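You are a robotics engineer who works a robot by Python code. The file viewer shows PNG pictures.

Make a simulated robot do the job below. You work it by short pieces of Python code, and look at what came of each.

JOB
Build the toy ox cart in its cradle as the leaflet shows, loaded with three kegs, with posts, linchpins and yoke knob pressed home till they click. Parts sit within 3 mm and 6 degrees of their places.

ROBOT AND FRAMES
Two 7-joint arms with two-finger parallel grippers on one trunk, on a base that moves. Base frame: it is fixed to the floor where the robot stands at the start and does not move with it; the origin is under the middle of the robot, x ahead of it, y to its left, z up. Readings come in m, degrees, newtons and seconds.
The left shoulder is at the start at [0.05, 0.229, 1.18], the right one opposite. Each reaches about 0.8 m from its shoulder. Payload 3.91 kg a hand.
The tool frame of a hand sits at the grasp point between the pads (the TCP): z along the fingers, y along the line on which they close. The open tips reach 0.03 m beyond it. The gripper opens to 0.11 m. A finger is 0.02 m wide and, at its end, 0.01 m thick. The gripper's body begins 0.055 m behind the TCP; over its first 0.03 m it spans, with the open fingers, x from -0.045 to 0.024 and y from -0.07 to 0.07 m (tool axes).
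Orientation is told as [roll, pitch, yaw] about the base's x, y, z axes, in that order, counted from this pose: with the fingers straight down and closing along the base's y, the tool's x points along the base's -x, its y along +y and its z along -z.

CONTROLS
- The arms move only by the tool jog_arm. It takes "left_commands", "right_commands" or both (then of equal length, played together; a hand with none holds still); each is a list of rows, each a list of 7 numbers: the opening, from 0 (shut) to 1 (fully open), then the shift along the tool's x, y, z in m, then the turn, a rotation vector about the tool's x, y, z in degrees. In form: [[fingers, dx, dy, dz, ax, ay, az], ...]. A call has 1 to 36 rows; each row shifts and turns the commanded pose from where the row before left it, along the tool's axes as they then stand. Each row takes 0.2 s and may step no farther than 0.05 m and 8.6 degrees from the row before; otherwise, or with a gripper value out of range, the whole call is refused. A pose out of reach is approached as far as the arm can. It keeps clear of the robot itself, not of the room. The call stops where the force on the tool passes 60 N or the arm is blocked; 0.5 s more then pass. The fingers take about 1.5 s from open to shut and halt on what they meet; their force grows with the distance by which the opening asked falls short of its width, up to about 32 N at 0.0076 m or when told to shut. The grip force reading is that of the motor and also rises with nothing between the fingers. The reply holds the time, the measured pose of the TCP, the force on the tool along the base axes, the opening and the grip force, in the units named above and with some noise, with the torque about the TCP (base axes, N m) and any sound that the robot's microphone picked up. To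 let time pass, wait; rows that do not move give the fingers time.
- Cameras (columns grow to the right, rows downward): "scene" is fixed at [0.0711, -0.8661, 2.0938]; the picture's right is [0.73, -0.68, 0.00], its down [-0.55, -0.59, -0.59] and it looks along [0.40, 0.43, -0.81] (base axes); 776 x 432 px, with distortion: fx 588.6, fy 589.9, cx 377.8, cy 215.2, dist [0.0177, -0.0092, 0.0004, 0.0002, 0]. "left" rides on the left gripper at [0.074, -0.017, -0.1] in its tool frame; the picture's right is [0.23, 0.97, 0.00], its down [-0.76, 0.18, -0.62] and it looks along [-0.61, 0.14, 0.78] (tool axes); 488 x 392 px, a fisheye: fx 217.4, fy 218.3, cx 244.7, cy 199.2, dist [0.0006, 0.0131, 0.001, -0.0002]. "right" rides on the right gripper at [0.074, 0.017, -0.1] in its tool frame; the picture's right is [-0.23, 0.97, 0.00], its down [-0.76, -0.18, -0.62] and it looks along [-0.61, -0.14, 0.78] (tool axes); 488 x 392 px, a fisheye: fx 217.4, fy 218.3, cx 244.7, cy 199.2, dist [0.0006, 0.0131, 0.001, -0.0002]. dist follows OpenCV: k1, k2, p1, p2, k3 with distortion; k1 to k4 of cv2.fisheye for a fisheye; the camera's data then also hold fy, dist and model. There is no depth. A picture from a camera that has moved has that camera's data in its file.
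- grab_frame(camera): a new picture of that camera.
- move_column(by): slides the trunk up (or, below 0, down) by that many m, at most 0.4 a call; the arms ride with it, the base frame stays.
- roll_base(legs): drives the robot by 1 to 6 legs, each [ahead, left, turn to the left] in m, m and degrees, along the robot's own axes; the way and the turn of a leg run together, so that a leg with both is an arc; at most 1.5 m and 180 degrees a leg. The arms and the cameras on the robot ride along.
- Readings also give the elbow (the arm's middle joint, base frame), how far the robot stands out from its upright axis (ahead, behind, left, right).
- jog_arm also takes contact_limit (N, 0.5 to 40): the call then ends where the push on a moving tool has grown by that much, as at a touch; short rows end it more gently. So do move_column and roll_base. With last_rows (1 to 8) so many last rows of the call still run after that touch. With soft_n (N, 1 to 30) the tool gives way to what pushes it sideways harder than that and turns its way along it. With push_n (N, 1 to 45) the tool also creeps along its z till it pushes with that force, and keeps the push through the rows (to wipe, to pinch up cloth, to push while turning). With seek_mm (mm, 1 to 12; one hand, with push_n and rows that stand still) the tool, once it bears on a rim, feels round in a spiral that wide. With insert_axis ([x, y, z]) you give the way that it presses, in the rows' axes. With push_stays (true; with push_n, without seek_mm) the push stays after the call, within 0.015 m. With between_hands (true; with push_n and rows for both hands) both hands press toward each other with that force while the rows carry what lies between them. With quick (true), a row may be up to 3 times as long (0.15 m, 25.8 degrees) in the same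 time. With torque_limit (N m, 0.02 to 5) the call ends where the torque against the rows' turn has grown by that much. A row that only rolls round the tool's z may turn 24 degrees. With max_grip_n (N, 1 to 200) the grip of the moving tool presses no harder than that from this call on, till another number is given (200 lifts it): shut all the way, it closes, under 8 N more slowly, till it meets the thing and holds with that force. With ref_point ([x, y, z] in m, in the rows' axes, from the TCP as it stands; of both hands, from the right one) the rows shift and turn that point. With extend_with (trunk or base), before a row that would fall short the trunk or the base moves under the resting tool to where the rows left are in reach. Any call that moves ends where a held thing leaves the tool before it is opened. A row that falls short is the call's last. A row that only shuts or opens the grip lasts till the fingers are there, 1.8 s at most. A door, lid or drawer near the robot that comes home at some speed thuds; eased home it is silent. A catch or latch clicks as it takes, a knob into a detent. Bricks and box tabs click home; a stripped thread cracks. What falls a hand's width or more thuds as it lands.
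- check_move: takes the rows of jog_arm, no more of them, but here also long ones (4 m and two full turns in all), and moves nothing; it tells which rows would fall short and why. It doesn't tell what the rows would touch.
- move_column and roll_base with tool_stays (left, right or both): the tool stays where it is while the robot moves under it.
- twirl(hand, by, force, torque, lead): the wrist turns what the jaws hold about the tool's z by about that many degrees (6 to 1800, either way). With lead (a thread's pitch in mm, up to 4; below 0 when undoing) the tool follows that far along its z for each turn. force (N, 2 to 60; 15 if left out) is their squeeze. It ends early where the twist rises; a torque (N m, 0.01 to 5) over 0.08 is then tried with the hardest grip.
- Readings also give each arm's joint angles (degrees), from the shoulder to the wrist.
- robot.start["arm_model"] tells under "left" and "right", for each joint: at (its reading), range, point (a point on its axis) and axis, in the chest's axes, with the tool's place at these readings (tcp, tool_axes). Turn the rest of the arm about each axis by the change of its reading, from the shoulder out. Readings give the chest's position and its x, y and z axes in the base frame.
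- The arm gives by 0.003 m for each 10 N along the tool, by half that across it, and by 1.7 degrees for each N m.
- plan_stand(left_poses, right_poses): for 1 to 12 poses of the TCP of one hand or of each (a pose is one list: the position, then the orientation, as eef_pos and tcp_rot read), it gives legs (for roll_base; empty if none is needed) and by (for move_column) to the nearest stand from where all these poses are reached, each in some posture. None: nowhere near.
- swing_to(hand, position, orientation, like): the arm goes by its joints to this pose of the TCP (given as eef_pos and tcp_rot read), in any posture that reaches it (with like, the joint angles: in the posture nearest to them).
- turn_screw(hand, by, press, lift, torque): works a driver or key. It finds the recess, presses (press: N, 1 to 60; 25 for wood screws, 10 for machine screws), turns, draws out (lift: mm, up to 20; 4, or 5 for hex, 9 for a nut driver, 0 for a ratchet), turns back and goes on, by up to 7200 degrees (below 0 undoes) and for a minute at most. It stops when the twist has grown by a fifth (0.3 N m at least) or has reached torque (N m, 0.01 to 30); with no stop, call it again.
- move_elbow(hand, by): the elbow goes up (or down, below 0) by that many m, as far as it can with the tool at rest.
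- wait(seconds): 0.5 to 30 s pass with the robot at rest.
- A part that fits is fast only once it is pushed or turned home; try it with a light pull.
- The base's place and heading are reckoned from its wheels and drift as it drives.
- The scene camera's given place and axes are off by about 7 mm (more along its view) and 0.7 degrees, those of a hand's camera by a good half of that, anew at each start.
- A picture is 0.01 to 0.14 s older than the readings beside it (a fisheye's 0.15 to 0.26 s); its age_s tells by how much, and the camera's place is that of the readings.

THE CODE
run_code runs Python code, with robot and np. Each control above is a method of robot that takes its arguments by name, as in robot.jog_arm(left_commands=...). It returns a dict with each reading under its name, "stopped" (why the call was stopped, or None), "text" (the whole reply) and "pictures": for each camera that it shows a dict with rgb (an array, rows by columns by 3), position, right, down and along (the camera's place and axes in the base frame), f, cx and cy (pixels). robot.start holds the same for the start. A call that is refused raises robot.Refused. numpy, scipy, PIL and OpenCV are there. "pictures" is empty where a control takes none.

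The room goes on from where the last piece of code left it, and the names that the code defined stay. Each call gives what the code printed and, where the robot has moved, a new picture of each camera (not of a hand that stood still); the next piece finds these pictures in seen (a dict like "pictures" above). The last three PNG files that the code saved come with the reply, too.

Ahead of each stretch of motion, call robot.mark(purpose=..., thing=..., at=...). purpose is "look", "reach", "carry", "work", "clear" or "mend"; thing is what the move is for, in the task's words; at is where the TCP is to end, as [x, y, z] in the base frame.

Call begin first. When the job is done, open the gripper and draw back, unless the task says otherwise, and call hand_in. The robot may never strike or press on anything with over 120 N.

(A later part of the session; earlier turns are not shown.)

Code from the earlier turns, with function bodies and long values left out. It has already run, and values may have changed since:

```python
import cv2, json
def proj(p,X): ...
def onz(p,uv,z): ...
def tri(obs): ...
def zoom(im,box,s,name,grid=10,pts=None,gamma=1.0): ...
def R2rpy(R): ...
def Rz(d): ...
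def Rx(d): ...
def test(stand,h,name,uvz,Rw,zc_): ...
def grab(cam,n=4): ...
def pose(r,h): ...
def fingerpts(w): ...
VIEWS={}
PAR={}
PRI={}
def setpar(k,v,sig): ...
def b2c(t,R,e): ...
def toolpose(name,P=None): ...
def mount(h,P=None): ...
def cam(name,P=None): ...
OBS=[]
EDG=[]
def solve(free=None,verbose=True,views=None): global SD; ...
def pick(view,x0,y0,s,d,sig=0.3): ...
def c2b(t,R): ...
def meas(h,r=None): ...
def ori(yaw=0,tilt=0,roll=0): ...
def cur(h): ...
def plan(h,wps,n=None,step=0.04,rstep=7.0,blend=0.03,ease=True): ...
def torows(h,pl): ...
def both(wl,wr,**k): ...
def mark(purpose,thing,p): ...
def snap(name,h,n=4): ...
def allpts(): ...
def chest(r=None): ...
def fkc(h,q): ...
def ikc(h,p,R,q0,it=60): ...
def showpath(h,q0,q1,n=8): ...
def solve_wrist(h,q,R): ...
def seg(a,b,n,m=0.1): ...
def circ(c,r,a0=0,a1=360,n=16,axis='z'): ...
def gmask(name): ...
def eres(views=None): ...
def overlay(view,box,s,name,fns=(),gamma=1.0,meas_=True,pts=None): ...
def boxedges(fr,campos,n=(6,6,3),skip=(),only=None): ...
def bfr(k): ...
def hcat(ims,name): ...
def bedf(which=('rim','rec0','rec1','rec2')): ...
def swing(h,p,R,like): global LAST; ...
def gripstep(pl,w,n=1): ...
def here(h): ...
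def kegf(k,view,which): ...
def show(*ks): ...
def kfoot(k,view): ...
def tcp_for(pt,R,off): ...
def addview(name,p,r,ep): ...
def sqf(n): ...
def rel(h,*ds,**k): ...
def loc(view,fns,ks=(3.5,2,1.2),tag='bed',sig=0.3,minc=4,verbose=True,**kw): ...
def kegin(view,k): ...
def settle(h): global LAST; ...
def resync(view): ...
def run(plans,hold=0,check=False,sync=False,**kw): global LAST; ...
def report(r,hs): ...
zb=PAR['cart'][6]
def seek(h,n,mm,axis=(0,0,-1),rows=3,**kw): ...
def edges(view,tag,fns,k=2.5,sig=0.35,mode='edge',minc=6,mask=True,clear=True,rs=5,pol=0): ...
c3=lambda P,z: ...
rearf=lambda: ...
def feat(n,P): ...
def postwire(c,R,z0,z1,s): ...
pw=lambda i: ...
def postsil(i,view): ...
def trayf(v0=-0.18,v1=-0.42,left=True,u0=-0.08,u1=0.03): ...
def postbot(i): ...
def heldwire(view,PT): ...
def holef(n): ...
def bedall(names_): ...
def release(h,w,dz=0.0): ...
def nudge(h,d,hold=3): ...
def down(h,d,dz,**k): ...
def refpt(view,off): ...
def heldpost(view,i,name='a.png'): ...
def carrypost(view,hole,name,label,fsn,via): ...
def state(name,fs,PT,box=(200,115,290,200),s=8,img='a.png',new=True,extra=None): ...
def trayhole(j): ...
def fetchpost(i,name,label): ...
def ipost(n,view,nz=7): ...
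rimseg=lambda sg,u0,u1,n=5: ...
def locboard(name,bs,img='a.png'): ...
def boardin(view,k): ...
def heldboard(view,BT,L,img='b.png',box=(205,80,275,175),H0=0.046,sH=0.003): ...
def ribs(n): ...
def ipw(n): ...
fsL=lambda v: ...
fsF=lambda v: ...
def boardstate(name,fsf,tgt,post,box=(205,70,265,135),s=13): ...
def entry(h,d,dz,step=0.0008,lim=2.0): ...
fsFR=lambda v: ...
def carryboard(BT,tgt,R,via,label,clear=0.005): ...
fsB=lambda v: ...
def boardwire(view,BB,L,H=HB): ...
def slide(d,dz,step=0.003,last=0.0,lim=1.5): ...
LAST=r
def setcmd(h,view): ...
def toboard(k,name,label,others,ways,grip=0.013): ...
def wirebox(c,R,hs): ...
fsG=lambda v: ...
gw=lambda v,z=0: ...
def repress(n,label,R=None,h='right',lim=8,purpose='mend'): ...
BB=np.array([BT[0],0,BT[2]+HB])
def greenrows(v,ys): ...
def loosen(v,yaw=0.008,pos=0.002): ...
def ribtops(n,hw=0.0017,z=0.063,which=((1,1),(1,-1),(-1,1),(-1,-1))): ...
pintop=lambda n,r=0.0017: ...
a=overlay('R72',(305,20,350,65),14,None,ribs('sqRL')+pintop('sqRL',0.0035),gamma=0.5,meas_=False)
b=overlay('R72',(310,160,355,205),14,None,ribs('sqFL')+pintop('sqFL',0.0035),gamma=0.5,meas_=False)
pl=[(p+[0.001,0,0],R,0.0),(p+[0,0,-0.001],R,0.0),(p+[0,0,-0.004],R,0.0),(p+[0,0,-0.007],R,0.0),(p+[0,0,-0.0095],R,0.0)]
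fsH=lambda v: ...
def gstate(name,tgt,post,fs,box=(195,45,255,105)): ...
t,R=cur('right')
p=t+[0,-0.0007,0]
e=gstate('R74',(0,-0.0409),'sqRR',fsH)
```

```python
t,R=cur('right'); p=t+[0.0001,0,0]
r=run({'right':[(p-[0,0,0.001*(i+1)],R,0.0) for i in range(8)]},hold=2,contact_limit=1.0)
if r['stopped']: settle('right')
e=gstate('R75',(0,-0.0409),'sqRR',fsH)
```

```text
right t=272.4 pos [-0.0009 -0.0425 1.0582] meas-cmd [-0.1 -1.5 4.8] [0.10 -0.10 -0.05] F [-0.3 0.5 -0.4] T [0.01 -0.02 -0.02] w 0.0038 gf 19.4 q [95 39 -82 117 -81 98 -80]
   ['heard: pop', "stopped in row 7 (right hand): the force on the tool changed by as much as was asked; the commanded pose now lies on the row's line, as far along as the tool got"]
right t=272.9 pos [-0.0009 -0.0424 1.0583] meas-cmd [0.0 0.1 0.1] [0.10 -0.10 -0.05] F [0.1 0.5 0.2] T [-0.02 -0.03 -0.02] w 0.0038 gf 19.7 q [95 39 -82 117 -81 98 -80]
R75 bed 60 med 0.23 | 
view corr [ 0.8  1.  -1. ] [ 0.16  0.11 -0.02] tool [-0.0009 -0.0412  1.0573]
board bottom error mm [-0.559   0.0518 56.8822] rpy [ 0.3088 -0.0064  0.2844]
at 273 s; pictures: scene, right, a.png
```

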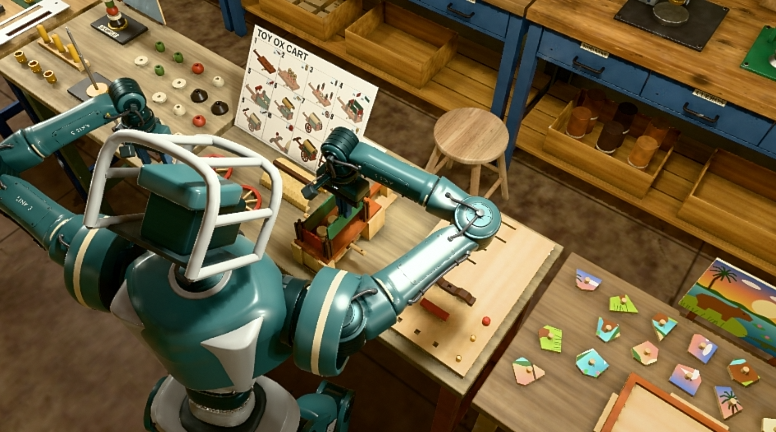

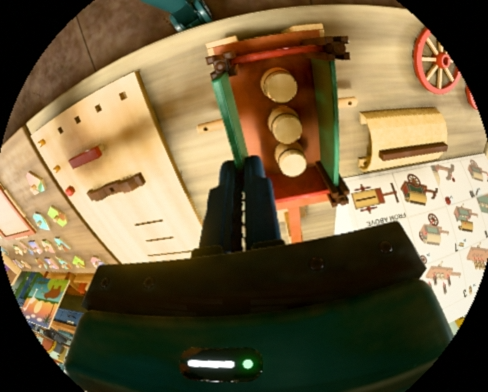

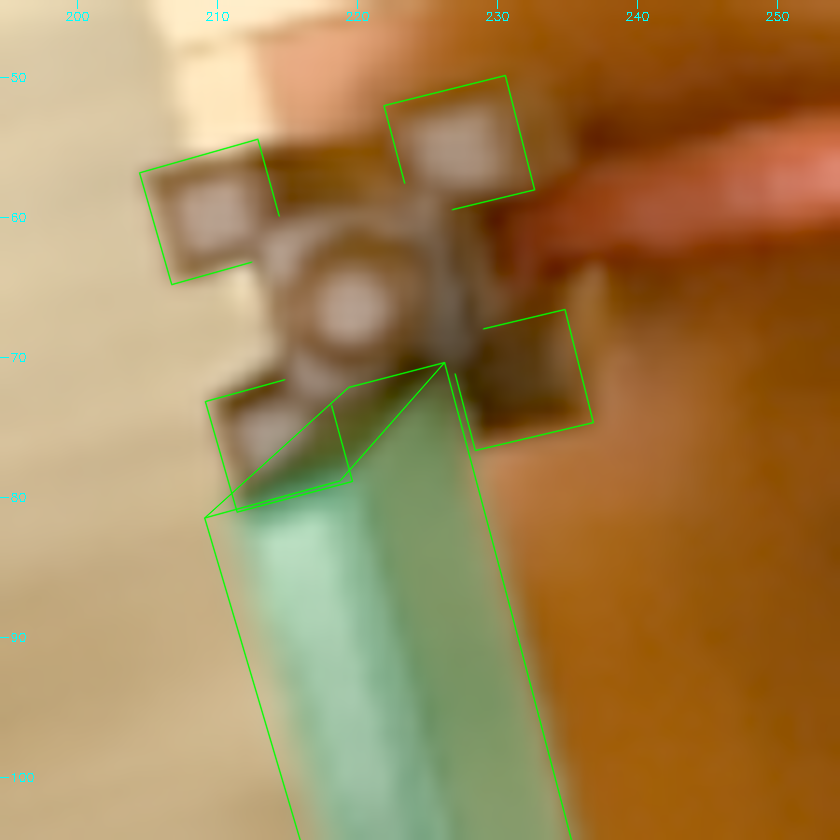

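```python
slide((0.0003,0.0002),0.051,step=0.003,last=0.003,lim=2.0)
e=gstate('R76',(0,-0.0409),'sqRR',fsH,box=(190,50,260,120))
```

```text
right t=277.6 pos [-0.0023 -0.0412 1.0052] meas-cmd [-1.8 -0.2 1.9] [0.10 -0.10 -0.15] F [0.4 -0.1 -0.2] T [-0.01 -0.04 -0.04] w 0.0038 gf 19.2 q [90 39 -86 118 -88 94 -80]
R76 bed 69 med 0.22 | 
view corr [ 1.2  1.  -0.8] [ 0.11  0.05 -0.16] tool [-0.0007 -0.0404  1.0042]
board bottom error mm [-0.2973  0.6775  3.8063] rpy [ 0.1855 -0.0952  0.1375]
at 278 s; pictures: scene, right, a.png
```

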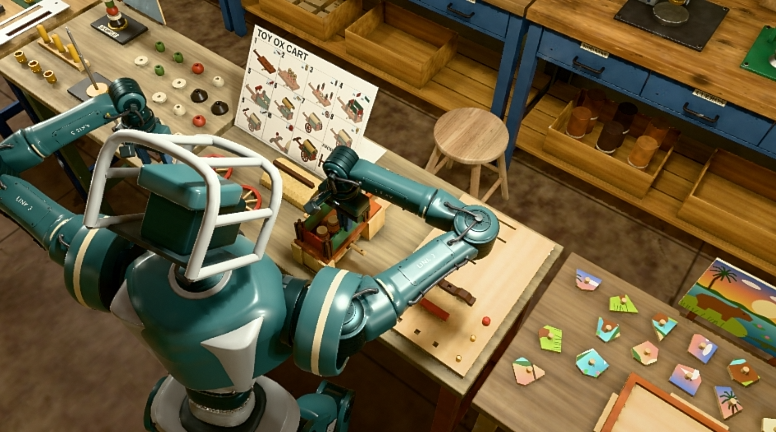

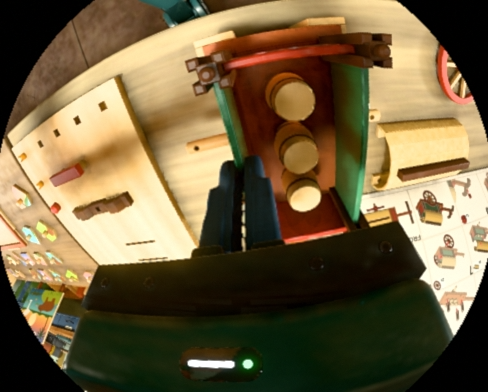

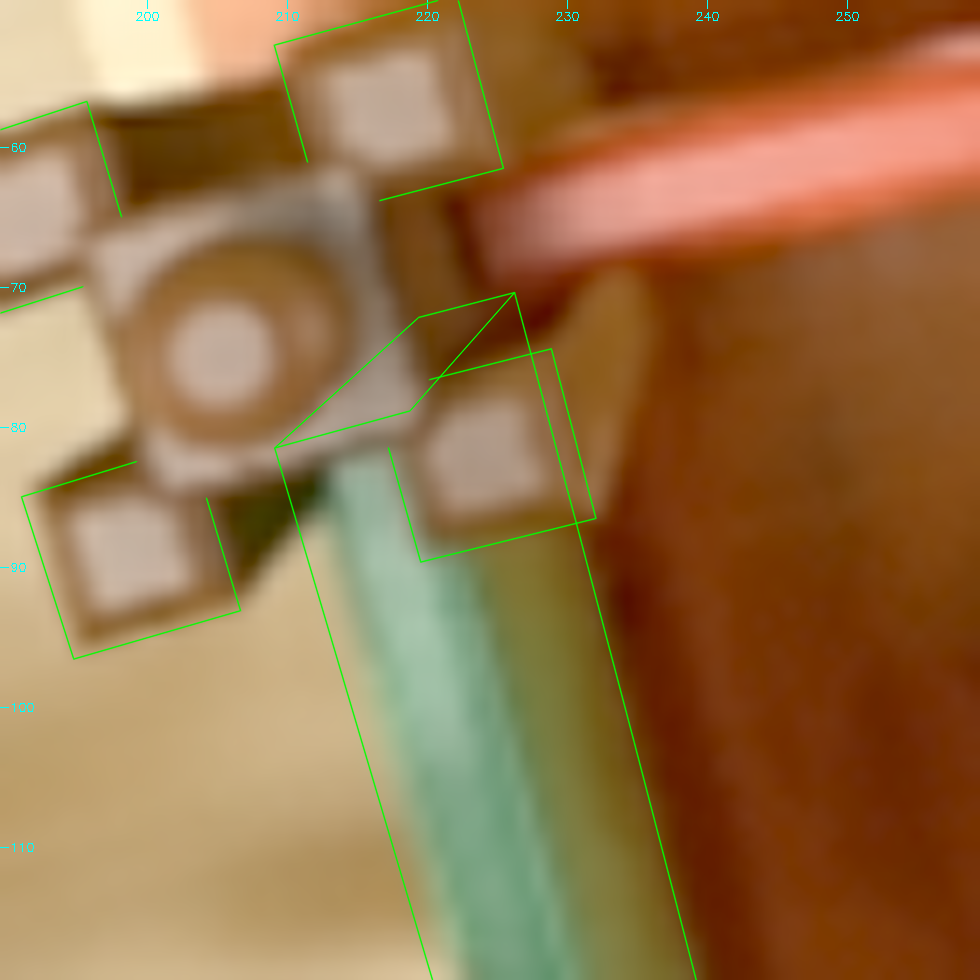

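```python
t,R=cur('right'); mark('clear','green board',t+[0,0,0.04])
run({'right':[(t-[0,0,0.002],R,0.0),(t-[0,0,0.002],R,0.014/0.11)]})
t,R=cur('right'); p=feat('sqFR',PAR)+[0,0,0.1055]
mark('mend','front-right post',p-[0,0,0.005])
pl=plan('right',[(t+[0,0,0.022],R,0.014),(np.r_[t[:2]+[0.008,0],p[2]+0.012],ori(0),0.0),(p+[0,0,0.012],ori(0),0.0),(p,ori(0),0.0)],blend=0.012,step=0.03)
run({'right':pl},hold=1,max_grip_n=10)
t,R=cur('right'); zs=np.cumsum([0.0015,0.0015]+[0.0008]*14)
r=run({'right':[(t-[0,0,z],R,0.0) for z in zs]},contact_limit=6.5)
```

```text
right t=278.3 pos [-0.0016 -0.0415 1.0037] meas-cmd [-0.9 -1.0 1.5] [0.10 -0.10 -0.15] F [0.3 -0.4 0.2] T [-0.00 -0.02 -0.01] w 0.0137 gf 0.0 q [90 39 -86 118 -89 93 -80]
right t=280.4 pos [0.0660 -0.0405 1.0433] meas-cmd [-1.8 0.3 1.0] [0.10 -0.20 -0.15] F [0.4 0.0 0.5] T [-0.01 -0.01 0.00] w 0.0001 gf 0.1 q [92 39 -83 104 -86 98 -93]
right t=283.3 pos [0.0653 -0.0423 1.0379] meas-cmd [-2.5 -1.5 9.8] [0.10 -0.20 -0.15] F [-0.5 0.2 0.7] T [-0.00 -0.03 -0.01] w 0.0001 gf 0.0 q [92 39 -83 105 -87 97 -93]
   ["stopped in row 12 (right hand): the force on the tool changed by as much as was asked; the commanded pose now lies on the row's line, as far along as the tool got"]
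at 283 s; pictures: scene, right
```

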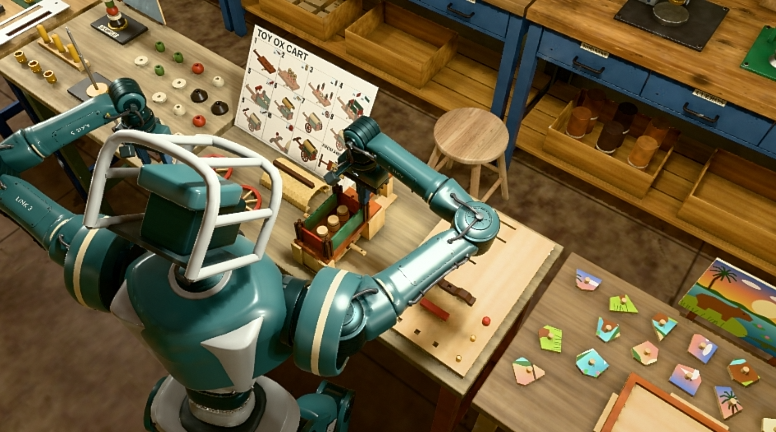

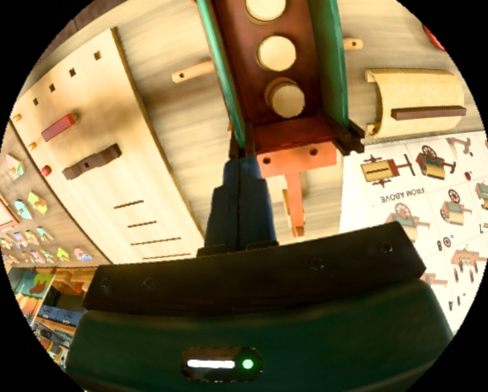

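```python
r=repress('sqRR','rear-right post',lim=7.5)
```

```text
right t=285.3 pos [-0.0661 -0.0393 1.0403] meas-cmd [1.7 1.6 -2.0] [0.10 -0.20 -0.25] F [-0.0 0.3 0.0] T [0.01 0.02 -0.03] w 0.0001 gf 0.0 q [92 35 -81 128 -82 97 -66]
right t=287.2 pos [-0.0669 -0.0401 1.0364] meas-cmd [0.8 0.7 9.1] [0.40 -0.20 -0.25] F [-0.0 -0.1 0.4] T [0.01 -0.01 0.01] w 0.0001 gf 0.0 q [92 36 -82 128 -83 96 -66]
   ['heard: snap', "stopped in row 7 (right hand): the force on the tool changed by as much as was asked; the commanded pose now lies on the row's line, as far along as the tool got"]
at 287 s; pictures: scene, right
```

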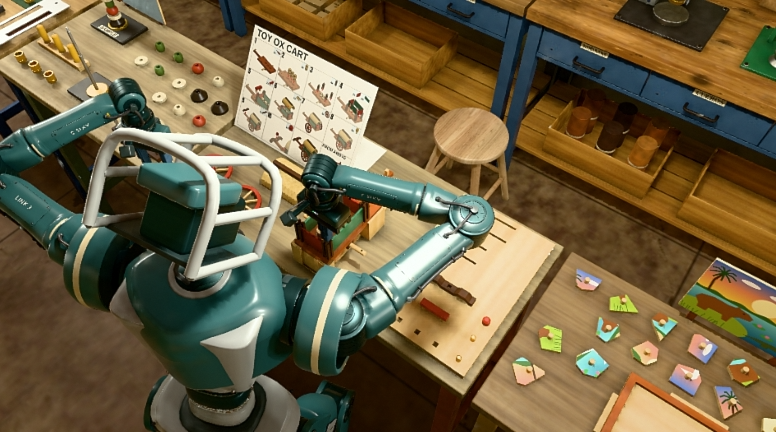

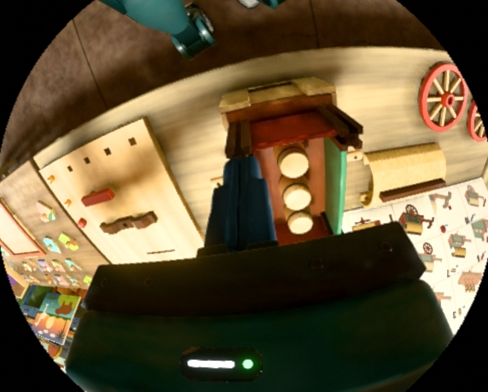

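```python
snap('R77','right')
def nearviews(X,n=8,maxang=60):
    out=[]
    for v in VIEWS:
        c=cam(v); uv=proj(c,X)[0]; H,W=VIEWS[v]['p']['rgb'].shape[:2]
        if not(15<uv[0]<W-15 and 15<uv[1]<H-15): continue
        if VIEWS[v]['cam']!='scene':
            if 'mask' not in VIEWS[v]: VIEWS[v]['mask']=gmask(v)
            if not VIEWS[v]['mask'][int(uv[1]),int(uv[0])]: continue
        d=np.array(X)-c['position']
        if d@c['along']<0: continue
        out.append((np.linalg.norm(d)/c['f']*1000,v,uv.round(0),(d/np.linalg.norm(d)).round(2)))
    out.sort(key=lambda x:x[0])
    for o in out[:n]: print('%.2f mm/px'%o[0],*o[1:])
    return [o[1] for o in out]
vs=nearviews([-0.01,-0.28,0.885],30)
```

```text
0.90 mm/px R33 [338. 210.] [ 0.68  0.27 -0.68]
1.11 mm/px R38 [ 74. 212.] [-0.79 -0.32 -0.52]
1.11 mm/px R37 [ 74. 211.] [-0.79 -0.31 -0.53]
1.30 mm/px R52 [ 51. 214.] [-0.85 -0.26 -0.46]
1.31 mm/px R53 [ 52. 218.] [-0.85 -0.27 -0.45]
1.50 mm/px R60 [ 35. 223.] [-0.89 -0.24 -0.4 ]
1.51 mm/px R61 [ 36. 225.] [-0.89 -0.24 -0.39]
1.51 mm/px R27 [ 48. 135.] [-0.01 -0.78 -0.62]
1.54 mm/px R26 [ 54. 131.] [-0.01 -0.77 -0.64]
1.55 mm/px R25 [ 53. 131.] [-0.01 -0.77 -0.63]
1.55 mm/px R24 [ 58. 129.] [-0.01 -0.76 -0.65]
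1.57 mm/px R76 [ 76. 170.] [ 0.19 -0.75 -0.63]
1.59 mm/px R59 [132. 164.] [-0.57 -0.3  -0.77]
1.59 mm/px R3 [383.  85.] [ 0.28  0.5  -0.82]
1.62 mm/px R14 [ 47. 196.] [ 0.23 -0.86 -0.46]
1.62 mm/px R9 [ 39. 184.] [ 0.06 -0.86 -0.5 ]
1.62 mm/px R36 [ 97. 213.] [ 0.37 -0.73 -0.57]
1.63 mm/px R8 [ 40. 183.] [ 0.06 -0.86 -0.51]
1.64 mm/px R7 [ 44. 180.] [ 0.06 -0.85 -0.53]
1.64 mm/px R35 [ 99. 209.] [ 0.37 -0.72 -0.59]
1.65 mm/px R34 [101. 207.] [ 0.36 -0.71 -0.6 ]
1.67 mm/px R13 [ 55. 188.] [ 0.22 -0.84 -0.49]
1.67 mm/px R11 [ 58. 185.] [ 0.22 -0.83 -0.5 ]
1.67 mm/px R12 [ 56. 189.] [ 0.23 -0.84 -0.49]
1.68 mm/px R17 [ 66. 198.] [ 0.39 -0.84 -0.38]
1.68 mm/px R6 [ 48. 173.] [ 0.05 -0.83 -0.56]
1.70 mm/px R70 [ 22. 226.] [-0.91 -0.21 -0.35]
1.71 mm/px R16 [ 67. 189.] [ 0.38 -0.83 -0.41]
1.72 mm/px R71 [ 21. 227.] [-0.91 -0.21 -0.35]
1.73 mm/px R75 [ 94. 152.] [ 0.17 -0.68 -0.72]
at 287 s; pictures: none, as the robot has not moved
```

```python
def crops(X,views,half=28,s=9,name='a.png',fns=(),gamma=1.0,pts=None):
    ims=[]
    for v in views:
        uv=proj(cam(v),X)[0]; x0,y0=max(int(uv[0]-half),0),max(int(uv[1]-half),0)
        c=overlay(v,(x0,y0,x0+2*half,y0+2*half),s,None,fns,gamma=gamma,meas_=False,pts=pts); cv2.putText(c,'%s %d,%d'%(v,x0,y0),(5,c.shape[0]-8),0,0.6,(255,0,255),2); ims.append(c); print(v,x0,y0,end=' | ')
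    hcat(ims,name); print()
crops([-0.01,-0.28,0.885],['R33','R38'],half=45,s=8,name='a.png')
crops([-0.01,-0.28,0.885],['R77','R59','R3'],half=30,s=8,name='b.png')
vs=nearviews([0.2,0.3,0.98],8)
```

```text
R33 292 164 | R38 28 167 | 
R77 77 163 | R59 102 133 | R3 353 54 | 
1.54 mm/px R22 [466. 235.] [ 0.61  0.72 -0.33]
1.54 mm/px R21 [466. 235.] [ 0.61  0.72 -0.32]
1.57 mm/px R20 [459. 226.] [ 0.6   0.71 -0.37]
1.79 mm/px R69 [438. 253.] [ 0.7   0.62 -0.34]
1.79 mm/px R68 [438. 253.] [ 0.7   0.62 -0.34]
1.85 mm/px R67 [427. 236.] [ 0.68  0.6  -0.42]
1.87 mm/px R65 [424. 232.] [ 0.67  0.59 -0.44]
1.87 mm/px R66 [424. 233.] [ 0.68  0.59 -0.44]
at 287 s; pictures: a.png, b.png
```

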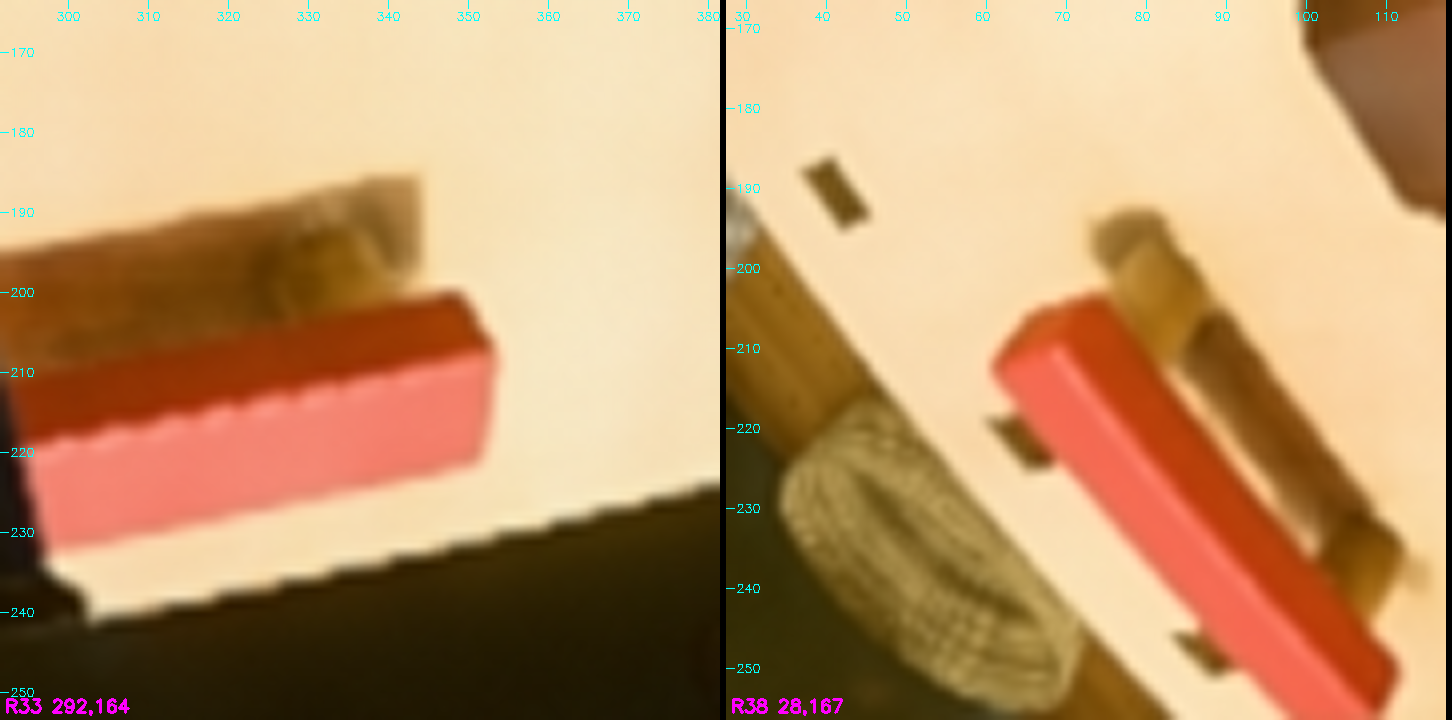

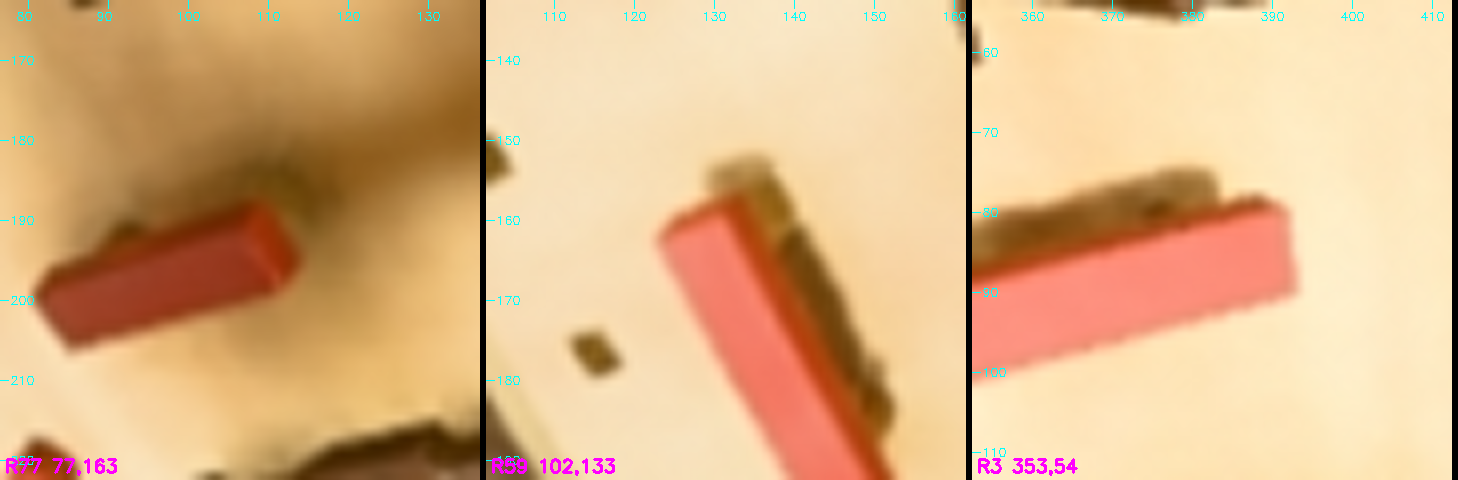

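```python
print(tri([(cam('R33'),(352.5,207)),(cam('R38'),(61,211.5)),(cam('R59'),(123,162)),(cam('R3'),(391.5,79.5))]))
print(tri([(cam('R33'),(351,220.5)),(cam('R38'),(69,209)),(cam('R59'),(131,158)),(cam('R3'),(392.7,90))]))
X,_=tri([(cam('R33'),(352.5,207)),(cam('R38'),(61,211.5)),(cam('R59'),(123,162)),(cam('R3'),(391.5,79.5))])
print(onz(cam('R77'),[(81,199),(85,206),(106.5,188.5),(111,198.5)],X[2]))
```

```text
(array([-0.0174, -0.2698,  0.893 ]), [array([-0.2,  0.2]), array([-0.9, -0.5]), array([0.4, 0.2]), array([-0.2, -0. ])])
(array([-0.0014, -0.2692,  0.8927]), [array([ 0.1, -0.2]), array([-0.5, -1.2]), array([0.4, 1. ]), array([0.2, 0.1])])
[[-0.0184 -0.3395  0.893 ]
 [-0.0028 -0.3421  0.893 ]
 [-0.0224 -0.2687  0.893 ]
 [-0.003  -0.2727  0.893 ]]
at 287 s; pictures: none, as the robot has not moved
```

```python
setpar('seat',[-0.0095,-0.305,0.8929,0.0],[0.004,0.004,0.002,0.02]); setpar('sdim',[0.016,0.071,0.010],[0.002,0.004,0.003])
def sfr(P):
    u,v,z,y=P['seat']; w,l,t=P['sdim']; return np.array([u,v,z-t/2]),Rz(np.degrees(y)),np.array([w,l,t])/2
svs=['R33','R38','R37','R59','R3','R52','R60','R76','R27']
for kk in (3,2,1.3):
    for v in svs: edges(v,'seat',boxedges(sfr,cam(v)['position'],(4,8,3)),k=kk,sig=0.5,minc=10)
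    bak=EDG[:]; bo=OBS[:]
    solve(free=['seat','sdim'],views=svs,verbose=kk==1.3)
crops(sfr(PAR)[0],['R33','R38'],half=45,s=8,name='a.png',fns=wirebox(*sfr(PAR)))
crops(sfr(PAR)[0],['R76','R59','R3'],half=30,s=8,name='b.png',fns=wirebox(*sfr(PAR)))
```

```text
cost 642.9 n 997
seat [-0.01   -0.3053  0.8943  0.0061] sd [0.1 0.1 0.1 3. ]
sdim [0.0172 0.0707 0.0098] sd [0.1 0.2 0.1]
R33 266 173 | R38 41 187 | 
R76 34 145 | R59 108 148 | R3 340 58 |
at 287 s; pictures: a.png, b.png
```

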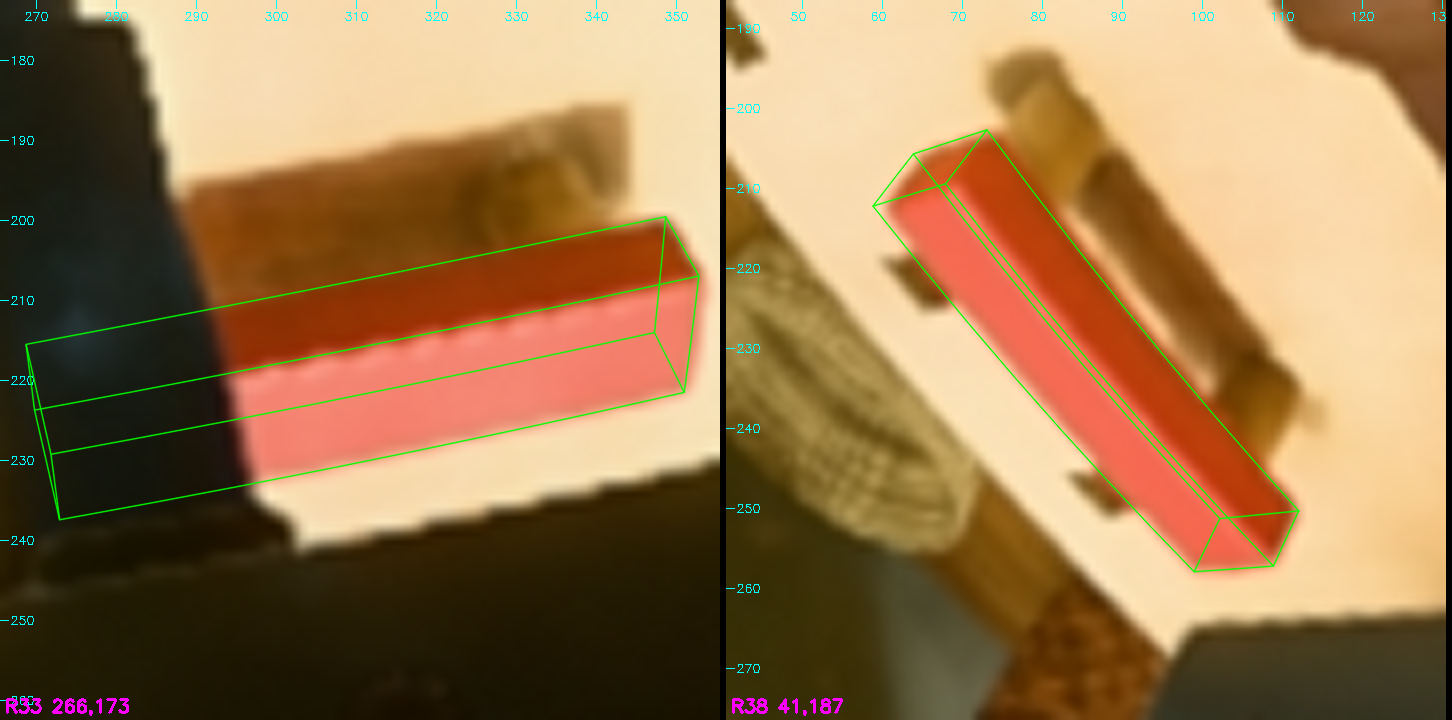

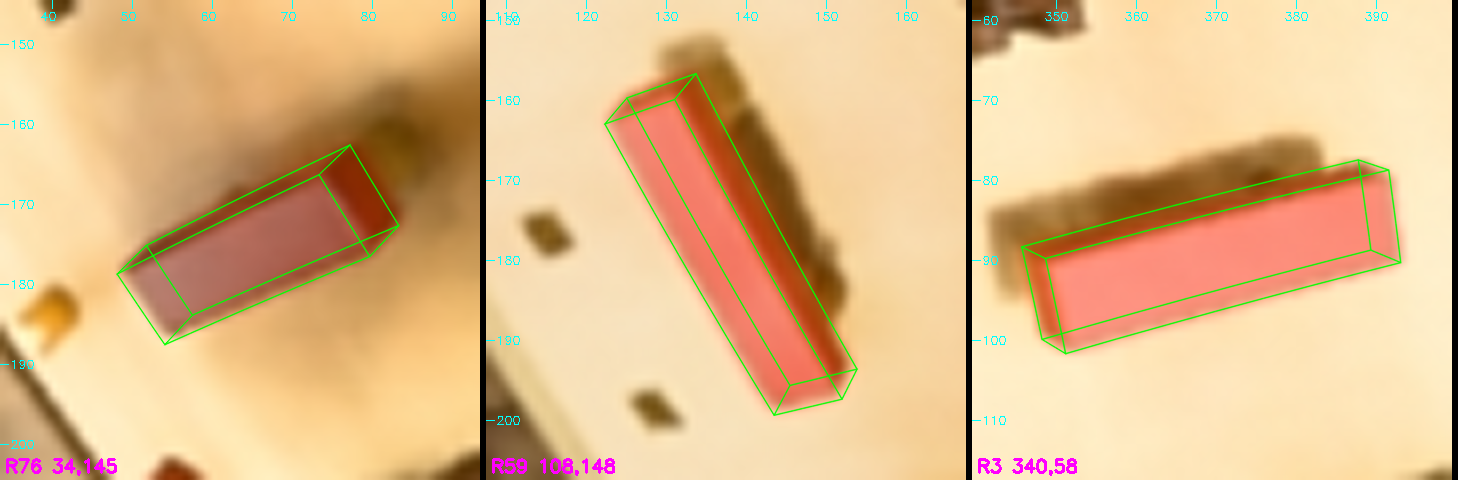

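```python
t,R=cur('right')
g=np.array([-0.010,-0.3053,0.894-0.012+0.027])
pl=plan('right',[(t+[0,0,0.03],R,0.0),((-0.03,-0.16,1.04),ori(-40),0.03),(g+[0,0,0.06],ori(-90),0.034),(g,ori(-90),0.034)],blend=0.03)
c=run({'right':pl},check=True)
q=np.array(LAST['right_joint angles'])
for p,R_,_ in pl[::2]+pl[-1:]:
    o=ikc('right',p,R_,q); q=o[0] if isinstance(o,tuple) else o; print(np.round(p,3),np.round(q))
print([ (j['range']) for j in robot.start['arm_model']['right']['joints']] if 'joints' in robot.start['arm_model']['right'] else robot.start['arm_model']['right'].keys())
```

```text
18 rows: every row is in reach
[-0.067 -0.04   1.049] [109.  36. -96. 127. -75.  85. -69.]
[-0.059 -0.065  1.061] [114.  41. -99. 129. -72.  84. -65.]
[-0.047 -0.105  1.052] [ 113.   50. -101.  133.  -74.   86.  -57.]
[-0.035 -0.145  1.043] [ 112.   60. -101.  135.  -77.   88.  -50.]
[-0.027 -0.185  1.028] [107.  70. -99. 137. -81.  90. -44.]
[-0.021 -0.224  1.009] [100.  80. -96. 139. -86.  91. -38.]
[-0.016 -0.263  0.99 ] [ 90.  88. -90. 138. -90.  90. -34.]
[-0.011 -0.3    0.967] [ 78.  95. -84. 136. -93.  85. -29.]
[-0.01  -0.305  0.92 ] [  67.   95.  -84.  134. -101.   77.  -28.]
[-0.01  -0.305  0.909] [  61.   94.  -80.  134. -102.   75.  -28.]
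dict_keys(['at', 'range', 'point', 'axis', 'slides', 'tcp', 'tool_axes'])
at 287 s; pictures: scene
```

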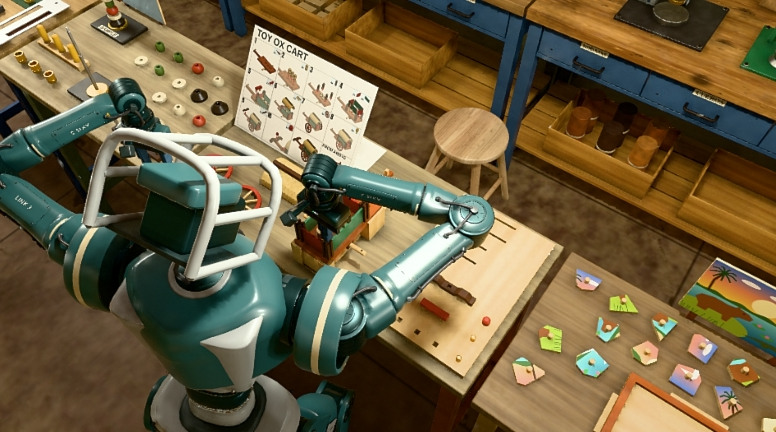

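```python
am=robot.start['arm_model']
for h in ('right','left'):
    print(h,'range',am[h]['range']); print(' at',am[h]['at']); print(' point',am[h]['point']); print(' axis',am[h]['axis']); print(' tcp',am[h]['tcp'])
print(c.keys())
print(chest(), [ (k,LAST[k]) for k in LAST if k not in ('pictures','text') and not k.startswith(('left_','right_'))])
show('ep0','ep1','ep2')
```

```text
right range [[-66.0, 170.0], [-23.0, 147.0], [-147.0, 147.0], [2.0, 144.0], [-164.0, 164.0], [-115.0, 115.0], [-172.0, 172.0]]
 at [-1.51, 117.53, 34.4, 106.73, -52.12, 109.01, -147.77]
 point [[0.05, -0.1646, 0.0], [0.05, -0.229, 0.0], [0.0511, -0.3115, 0.043], [0.0705, -0.4987, 0.1528], [0.1523, -0.4656, 0.1957], [0.3153, -0.3625, 0.2622], [0.3153, -0.3625, 0.2072]]
 axis [[0.0, -1.0, 0.0], [-0.9997, 0.0, 0.0263], [0.0122, -0.8868, 0.462], [-0.5455, 0.3814, 0.7463], [0.799, 0.5054, 0.3258], [-0.5346, 0.8451, 0.0002], [0.0, 0.0002, -1.0]]
 tcp [0.3153, -0.3625, 0.0722]
left range [[-66.0, 170.0], [-23.0, 147.0], [-147.0, 147.0], [2.0, 144.0], [-164.0, 164.0], [-115.0, 115.0], [-172.0, 172.0]]
 at [122.25, 6.01, -83.31, 71.1, -61.52, 108.5, -108.23]
 point [[0.05, 0.1646, 0.0], [0.05, 0.229, 0.0], [0.1282, 0.2387, 0.0494], [0.3113, 0.2417, 0.1676], [0.3555, 0.1637, 0.2071], [0.4161, -0.0201, 0.2719], [0.4161, -0.0201, 0.2169]]
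 axis [[0.0, -1.0, 0.0], [-0.5336, 0.0, 0.8457], [-0.8411, -0.1048, -0.5307], [0.5403, -0.1158, -0.8335], [-0.2969, 0.9006, -0.3176], [0.9497, 0.3131, 0.0001], [-0.0002, 0.0003, 1.0]]
 tcp [0.4161, -0.0201, 0.0819]
dict_keys(['stopped', 'text', 'every row is in reach', 'pictures'])
(array([-0.3985, -0.0642,  1.1785]), array([[ 0.9352, -0.354 , -0.0001],
       [ 0.354 ,  0.9352,  0.    ],
       [ 0.0001,  0.    ,  1.    ]])) [('stopped', "stopped in row 7 (right hand): the force on the tool changed by as much as was asked; the commanded pose now lies on the row's line, as far along as the tool got"), ('time', 287.2), ("right joints allow a turn about the tool's z of", [240.0, -100.0]), ('trunk travel left (down, up)', [-0.396, 0.107]), ('robot x, y, heading', [0.1734, -0.3217, 30.3]), ('stands out', [0.42, 0.295, 0.589, 0.457]), ('chest position', [0.1752, -0.3229, 1.1785]), ('chest axes', [[0.8652, 0.5013, 0.0001], [-0.5013, 0.8652, 0.0], [-0.0001, 0.0, 1.0]]), ('heard', 'snap'), ('stopped in row 7 (right hand)', "the force on the tool changed by as much as was asked; the commanded pose now lies on the row's line, as far along as the tool got")]
ep0 [ 0.553  -0.1964  0.1695] sd 
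ep1 [ 0.5563 -0.1955  0.1651] sd 
ep2 [ 0.558  -0.1948  0.1632] sd
at 287 s; pictures: none, as the robot has not moved
```

```python
print('wheel1'); w1=nearviews([-0.051,0.287,0.87],12)
print('wheel2'); w2=nearviews([-0.017,0.43,0.87],8)
print('canopy'); cv_=nearviews([0.087,0.212,0.89],12)
snap('L11','left'); zoom(VIEWS['L11']['p'],(0,0,488,300),3,'a.png',20);
```

```text
wheel1
1.36 mm/px L2 [267. 113.] [ 0.26  0.13 -0.96]
1.51 mm/px R32 [434. 115.] [ 0.28  0.7  -0.66]
1.53 mm/px R31 [430. 114.] [ 0.27  0.69 -0.68]
1.54 mm/px R69 [425.  60.] [ 0.07  0.68 -0.73]
1.54 mm/px R68 [425.  60.] [ 0.07  0.68 -0.73]
1.55 mm/px R29 [428. 112.] [ 0.27  0.68 -0.68]
1.55 mm/px R30 [427. 111.] [ 0.27  0.68 -0.68]
1.61 mm/px L5 [445. 102.] [-0.12  0.75 -0.65]
1.61 mm/px L6 [445. 102.] [-0.12  0.75 -0.65]
1.61 mm/px L9 [445. 101.] [-0.12  0.75 -0.65]
1.62 mm/px L7 [444. 101.] [-0.12  0.74 -0.66]
1.62 mm/px L4 [443. 103.] [-0.12  0.75 -0.65]
wheel2
1.63 mm/px L2 [352. 153.] [ 0.31  0.51 -0.8 ]
1.78 mm/px L10 [218. 192.] [ 0.57  0.22 -0.79]
2.16 mm/px L8 [471. 151.] [-0.02  0.86 -0.51]
2.27 mm/px L3 [456. 141.] [-0.02  0.82 -0.57]
2.64 mm/px L0 [335. 132.] [ 0.29  0.41 -0.86]
2.87 mm/px S0 [210. 168.] [ 0.34  0.6  -0.73]
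2.87 mm/px S1 [210. 168.] [ 0.34  0.6  -0.73]
2.87 mm/px S2 [210. 168.] [ 0.34  0.6  -0.73]
canopy
1.23 mm/px R21 [398. 126.] [ 0.34  0.57 -0.74]
1.23 mm/px R22 [398. 126.] [ 0.34  0.58 -0.74]
1.29 mm/px R20 [391. 120.] [ 0.33  0.55 -0.77]
1.29 mm/px R9 [438. 139.] [ 0.42  0.67 -0.61]
1.30 mm/px R8 [437. 138.] [ 0.42  0.67 -0.62]
1.33 mm/px R7 [433. 135.] [ 0.41  0.66 -0.63]
1.36 mm/px L5 [371. 179.] [ 0.32  0.63 -0.71]
1.36 mm/px L6 [371. 179.] [ 0.32  0.63 -0.71]
1.36 mm/px L9 [371. 179.] [ 0.32  0.63 -0.7 ]
1.37 mm/px R6 [425. 128.] [ 0.39  0.63 -0.67]
1.37 mm/px L7 [370. 178.] [ 0.32  0.63 -0.71]
1.38 mm/px L4 [370. 180.] [ 0.32  0.63 -0.71]
at 287 s; pictures: a.png
```

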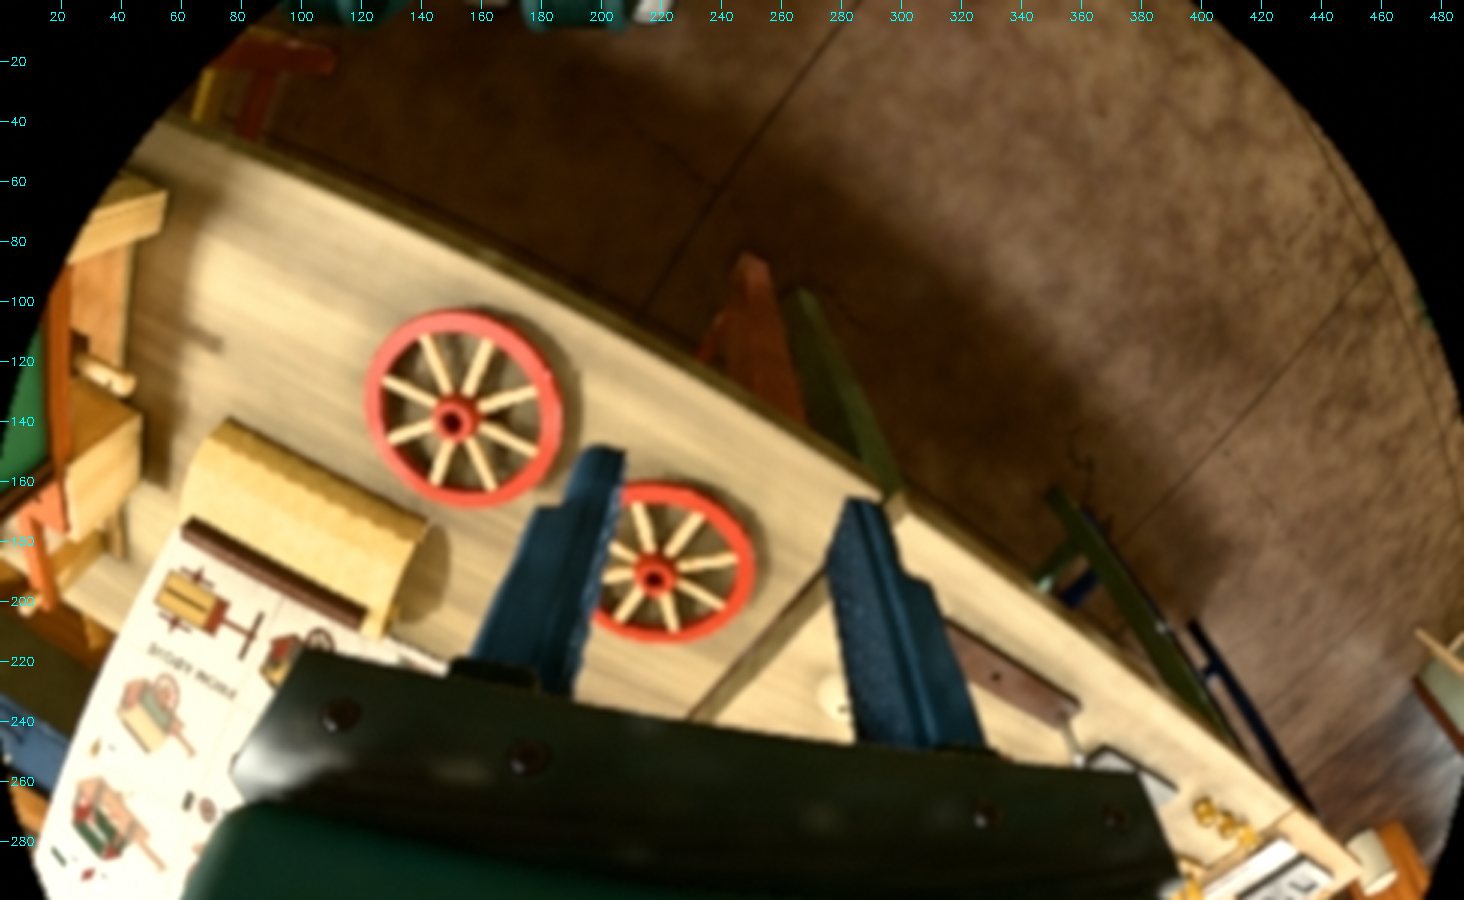

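```python
crops([-0.051,0.287,0.87],['L2','R32'],half=50,s=7,name='a.png')
crops([-0.051,0.287,0.87],['L11','R69','L5'],half=20,s=12,name='b.png')
crops([0.087,0.212,0.89],['R21','L5'],half=70,s=5,name='c.png')
```

```text
L2 216 63 | R32 383 65 | 
L11 131 118 | R69 405 40 | L5 424 81 | 
R21 328 55 | L5 301 109 |
at 287 s; pictures: a.png, b.png, c.png
```

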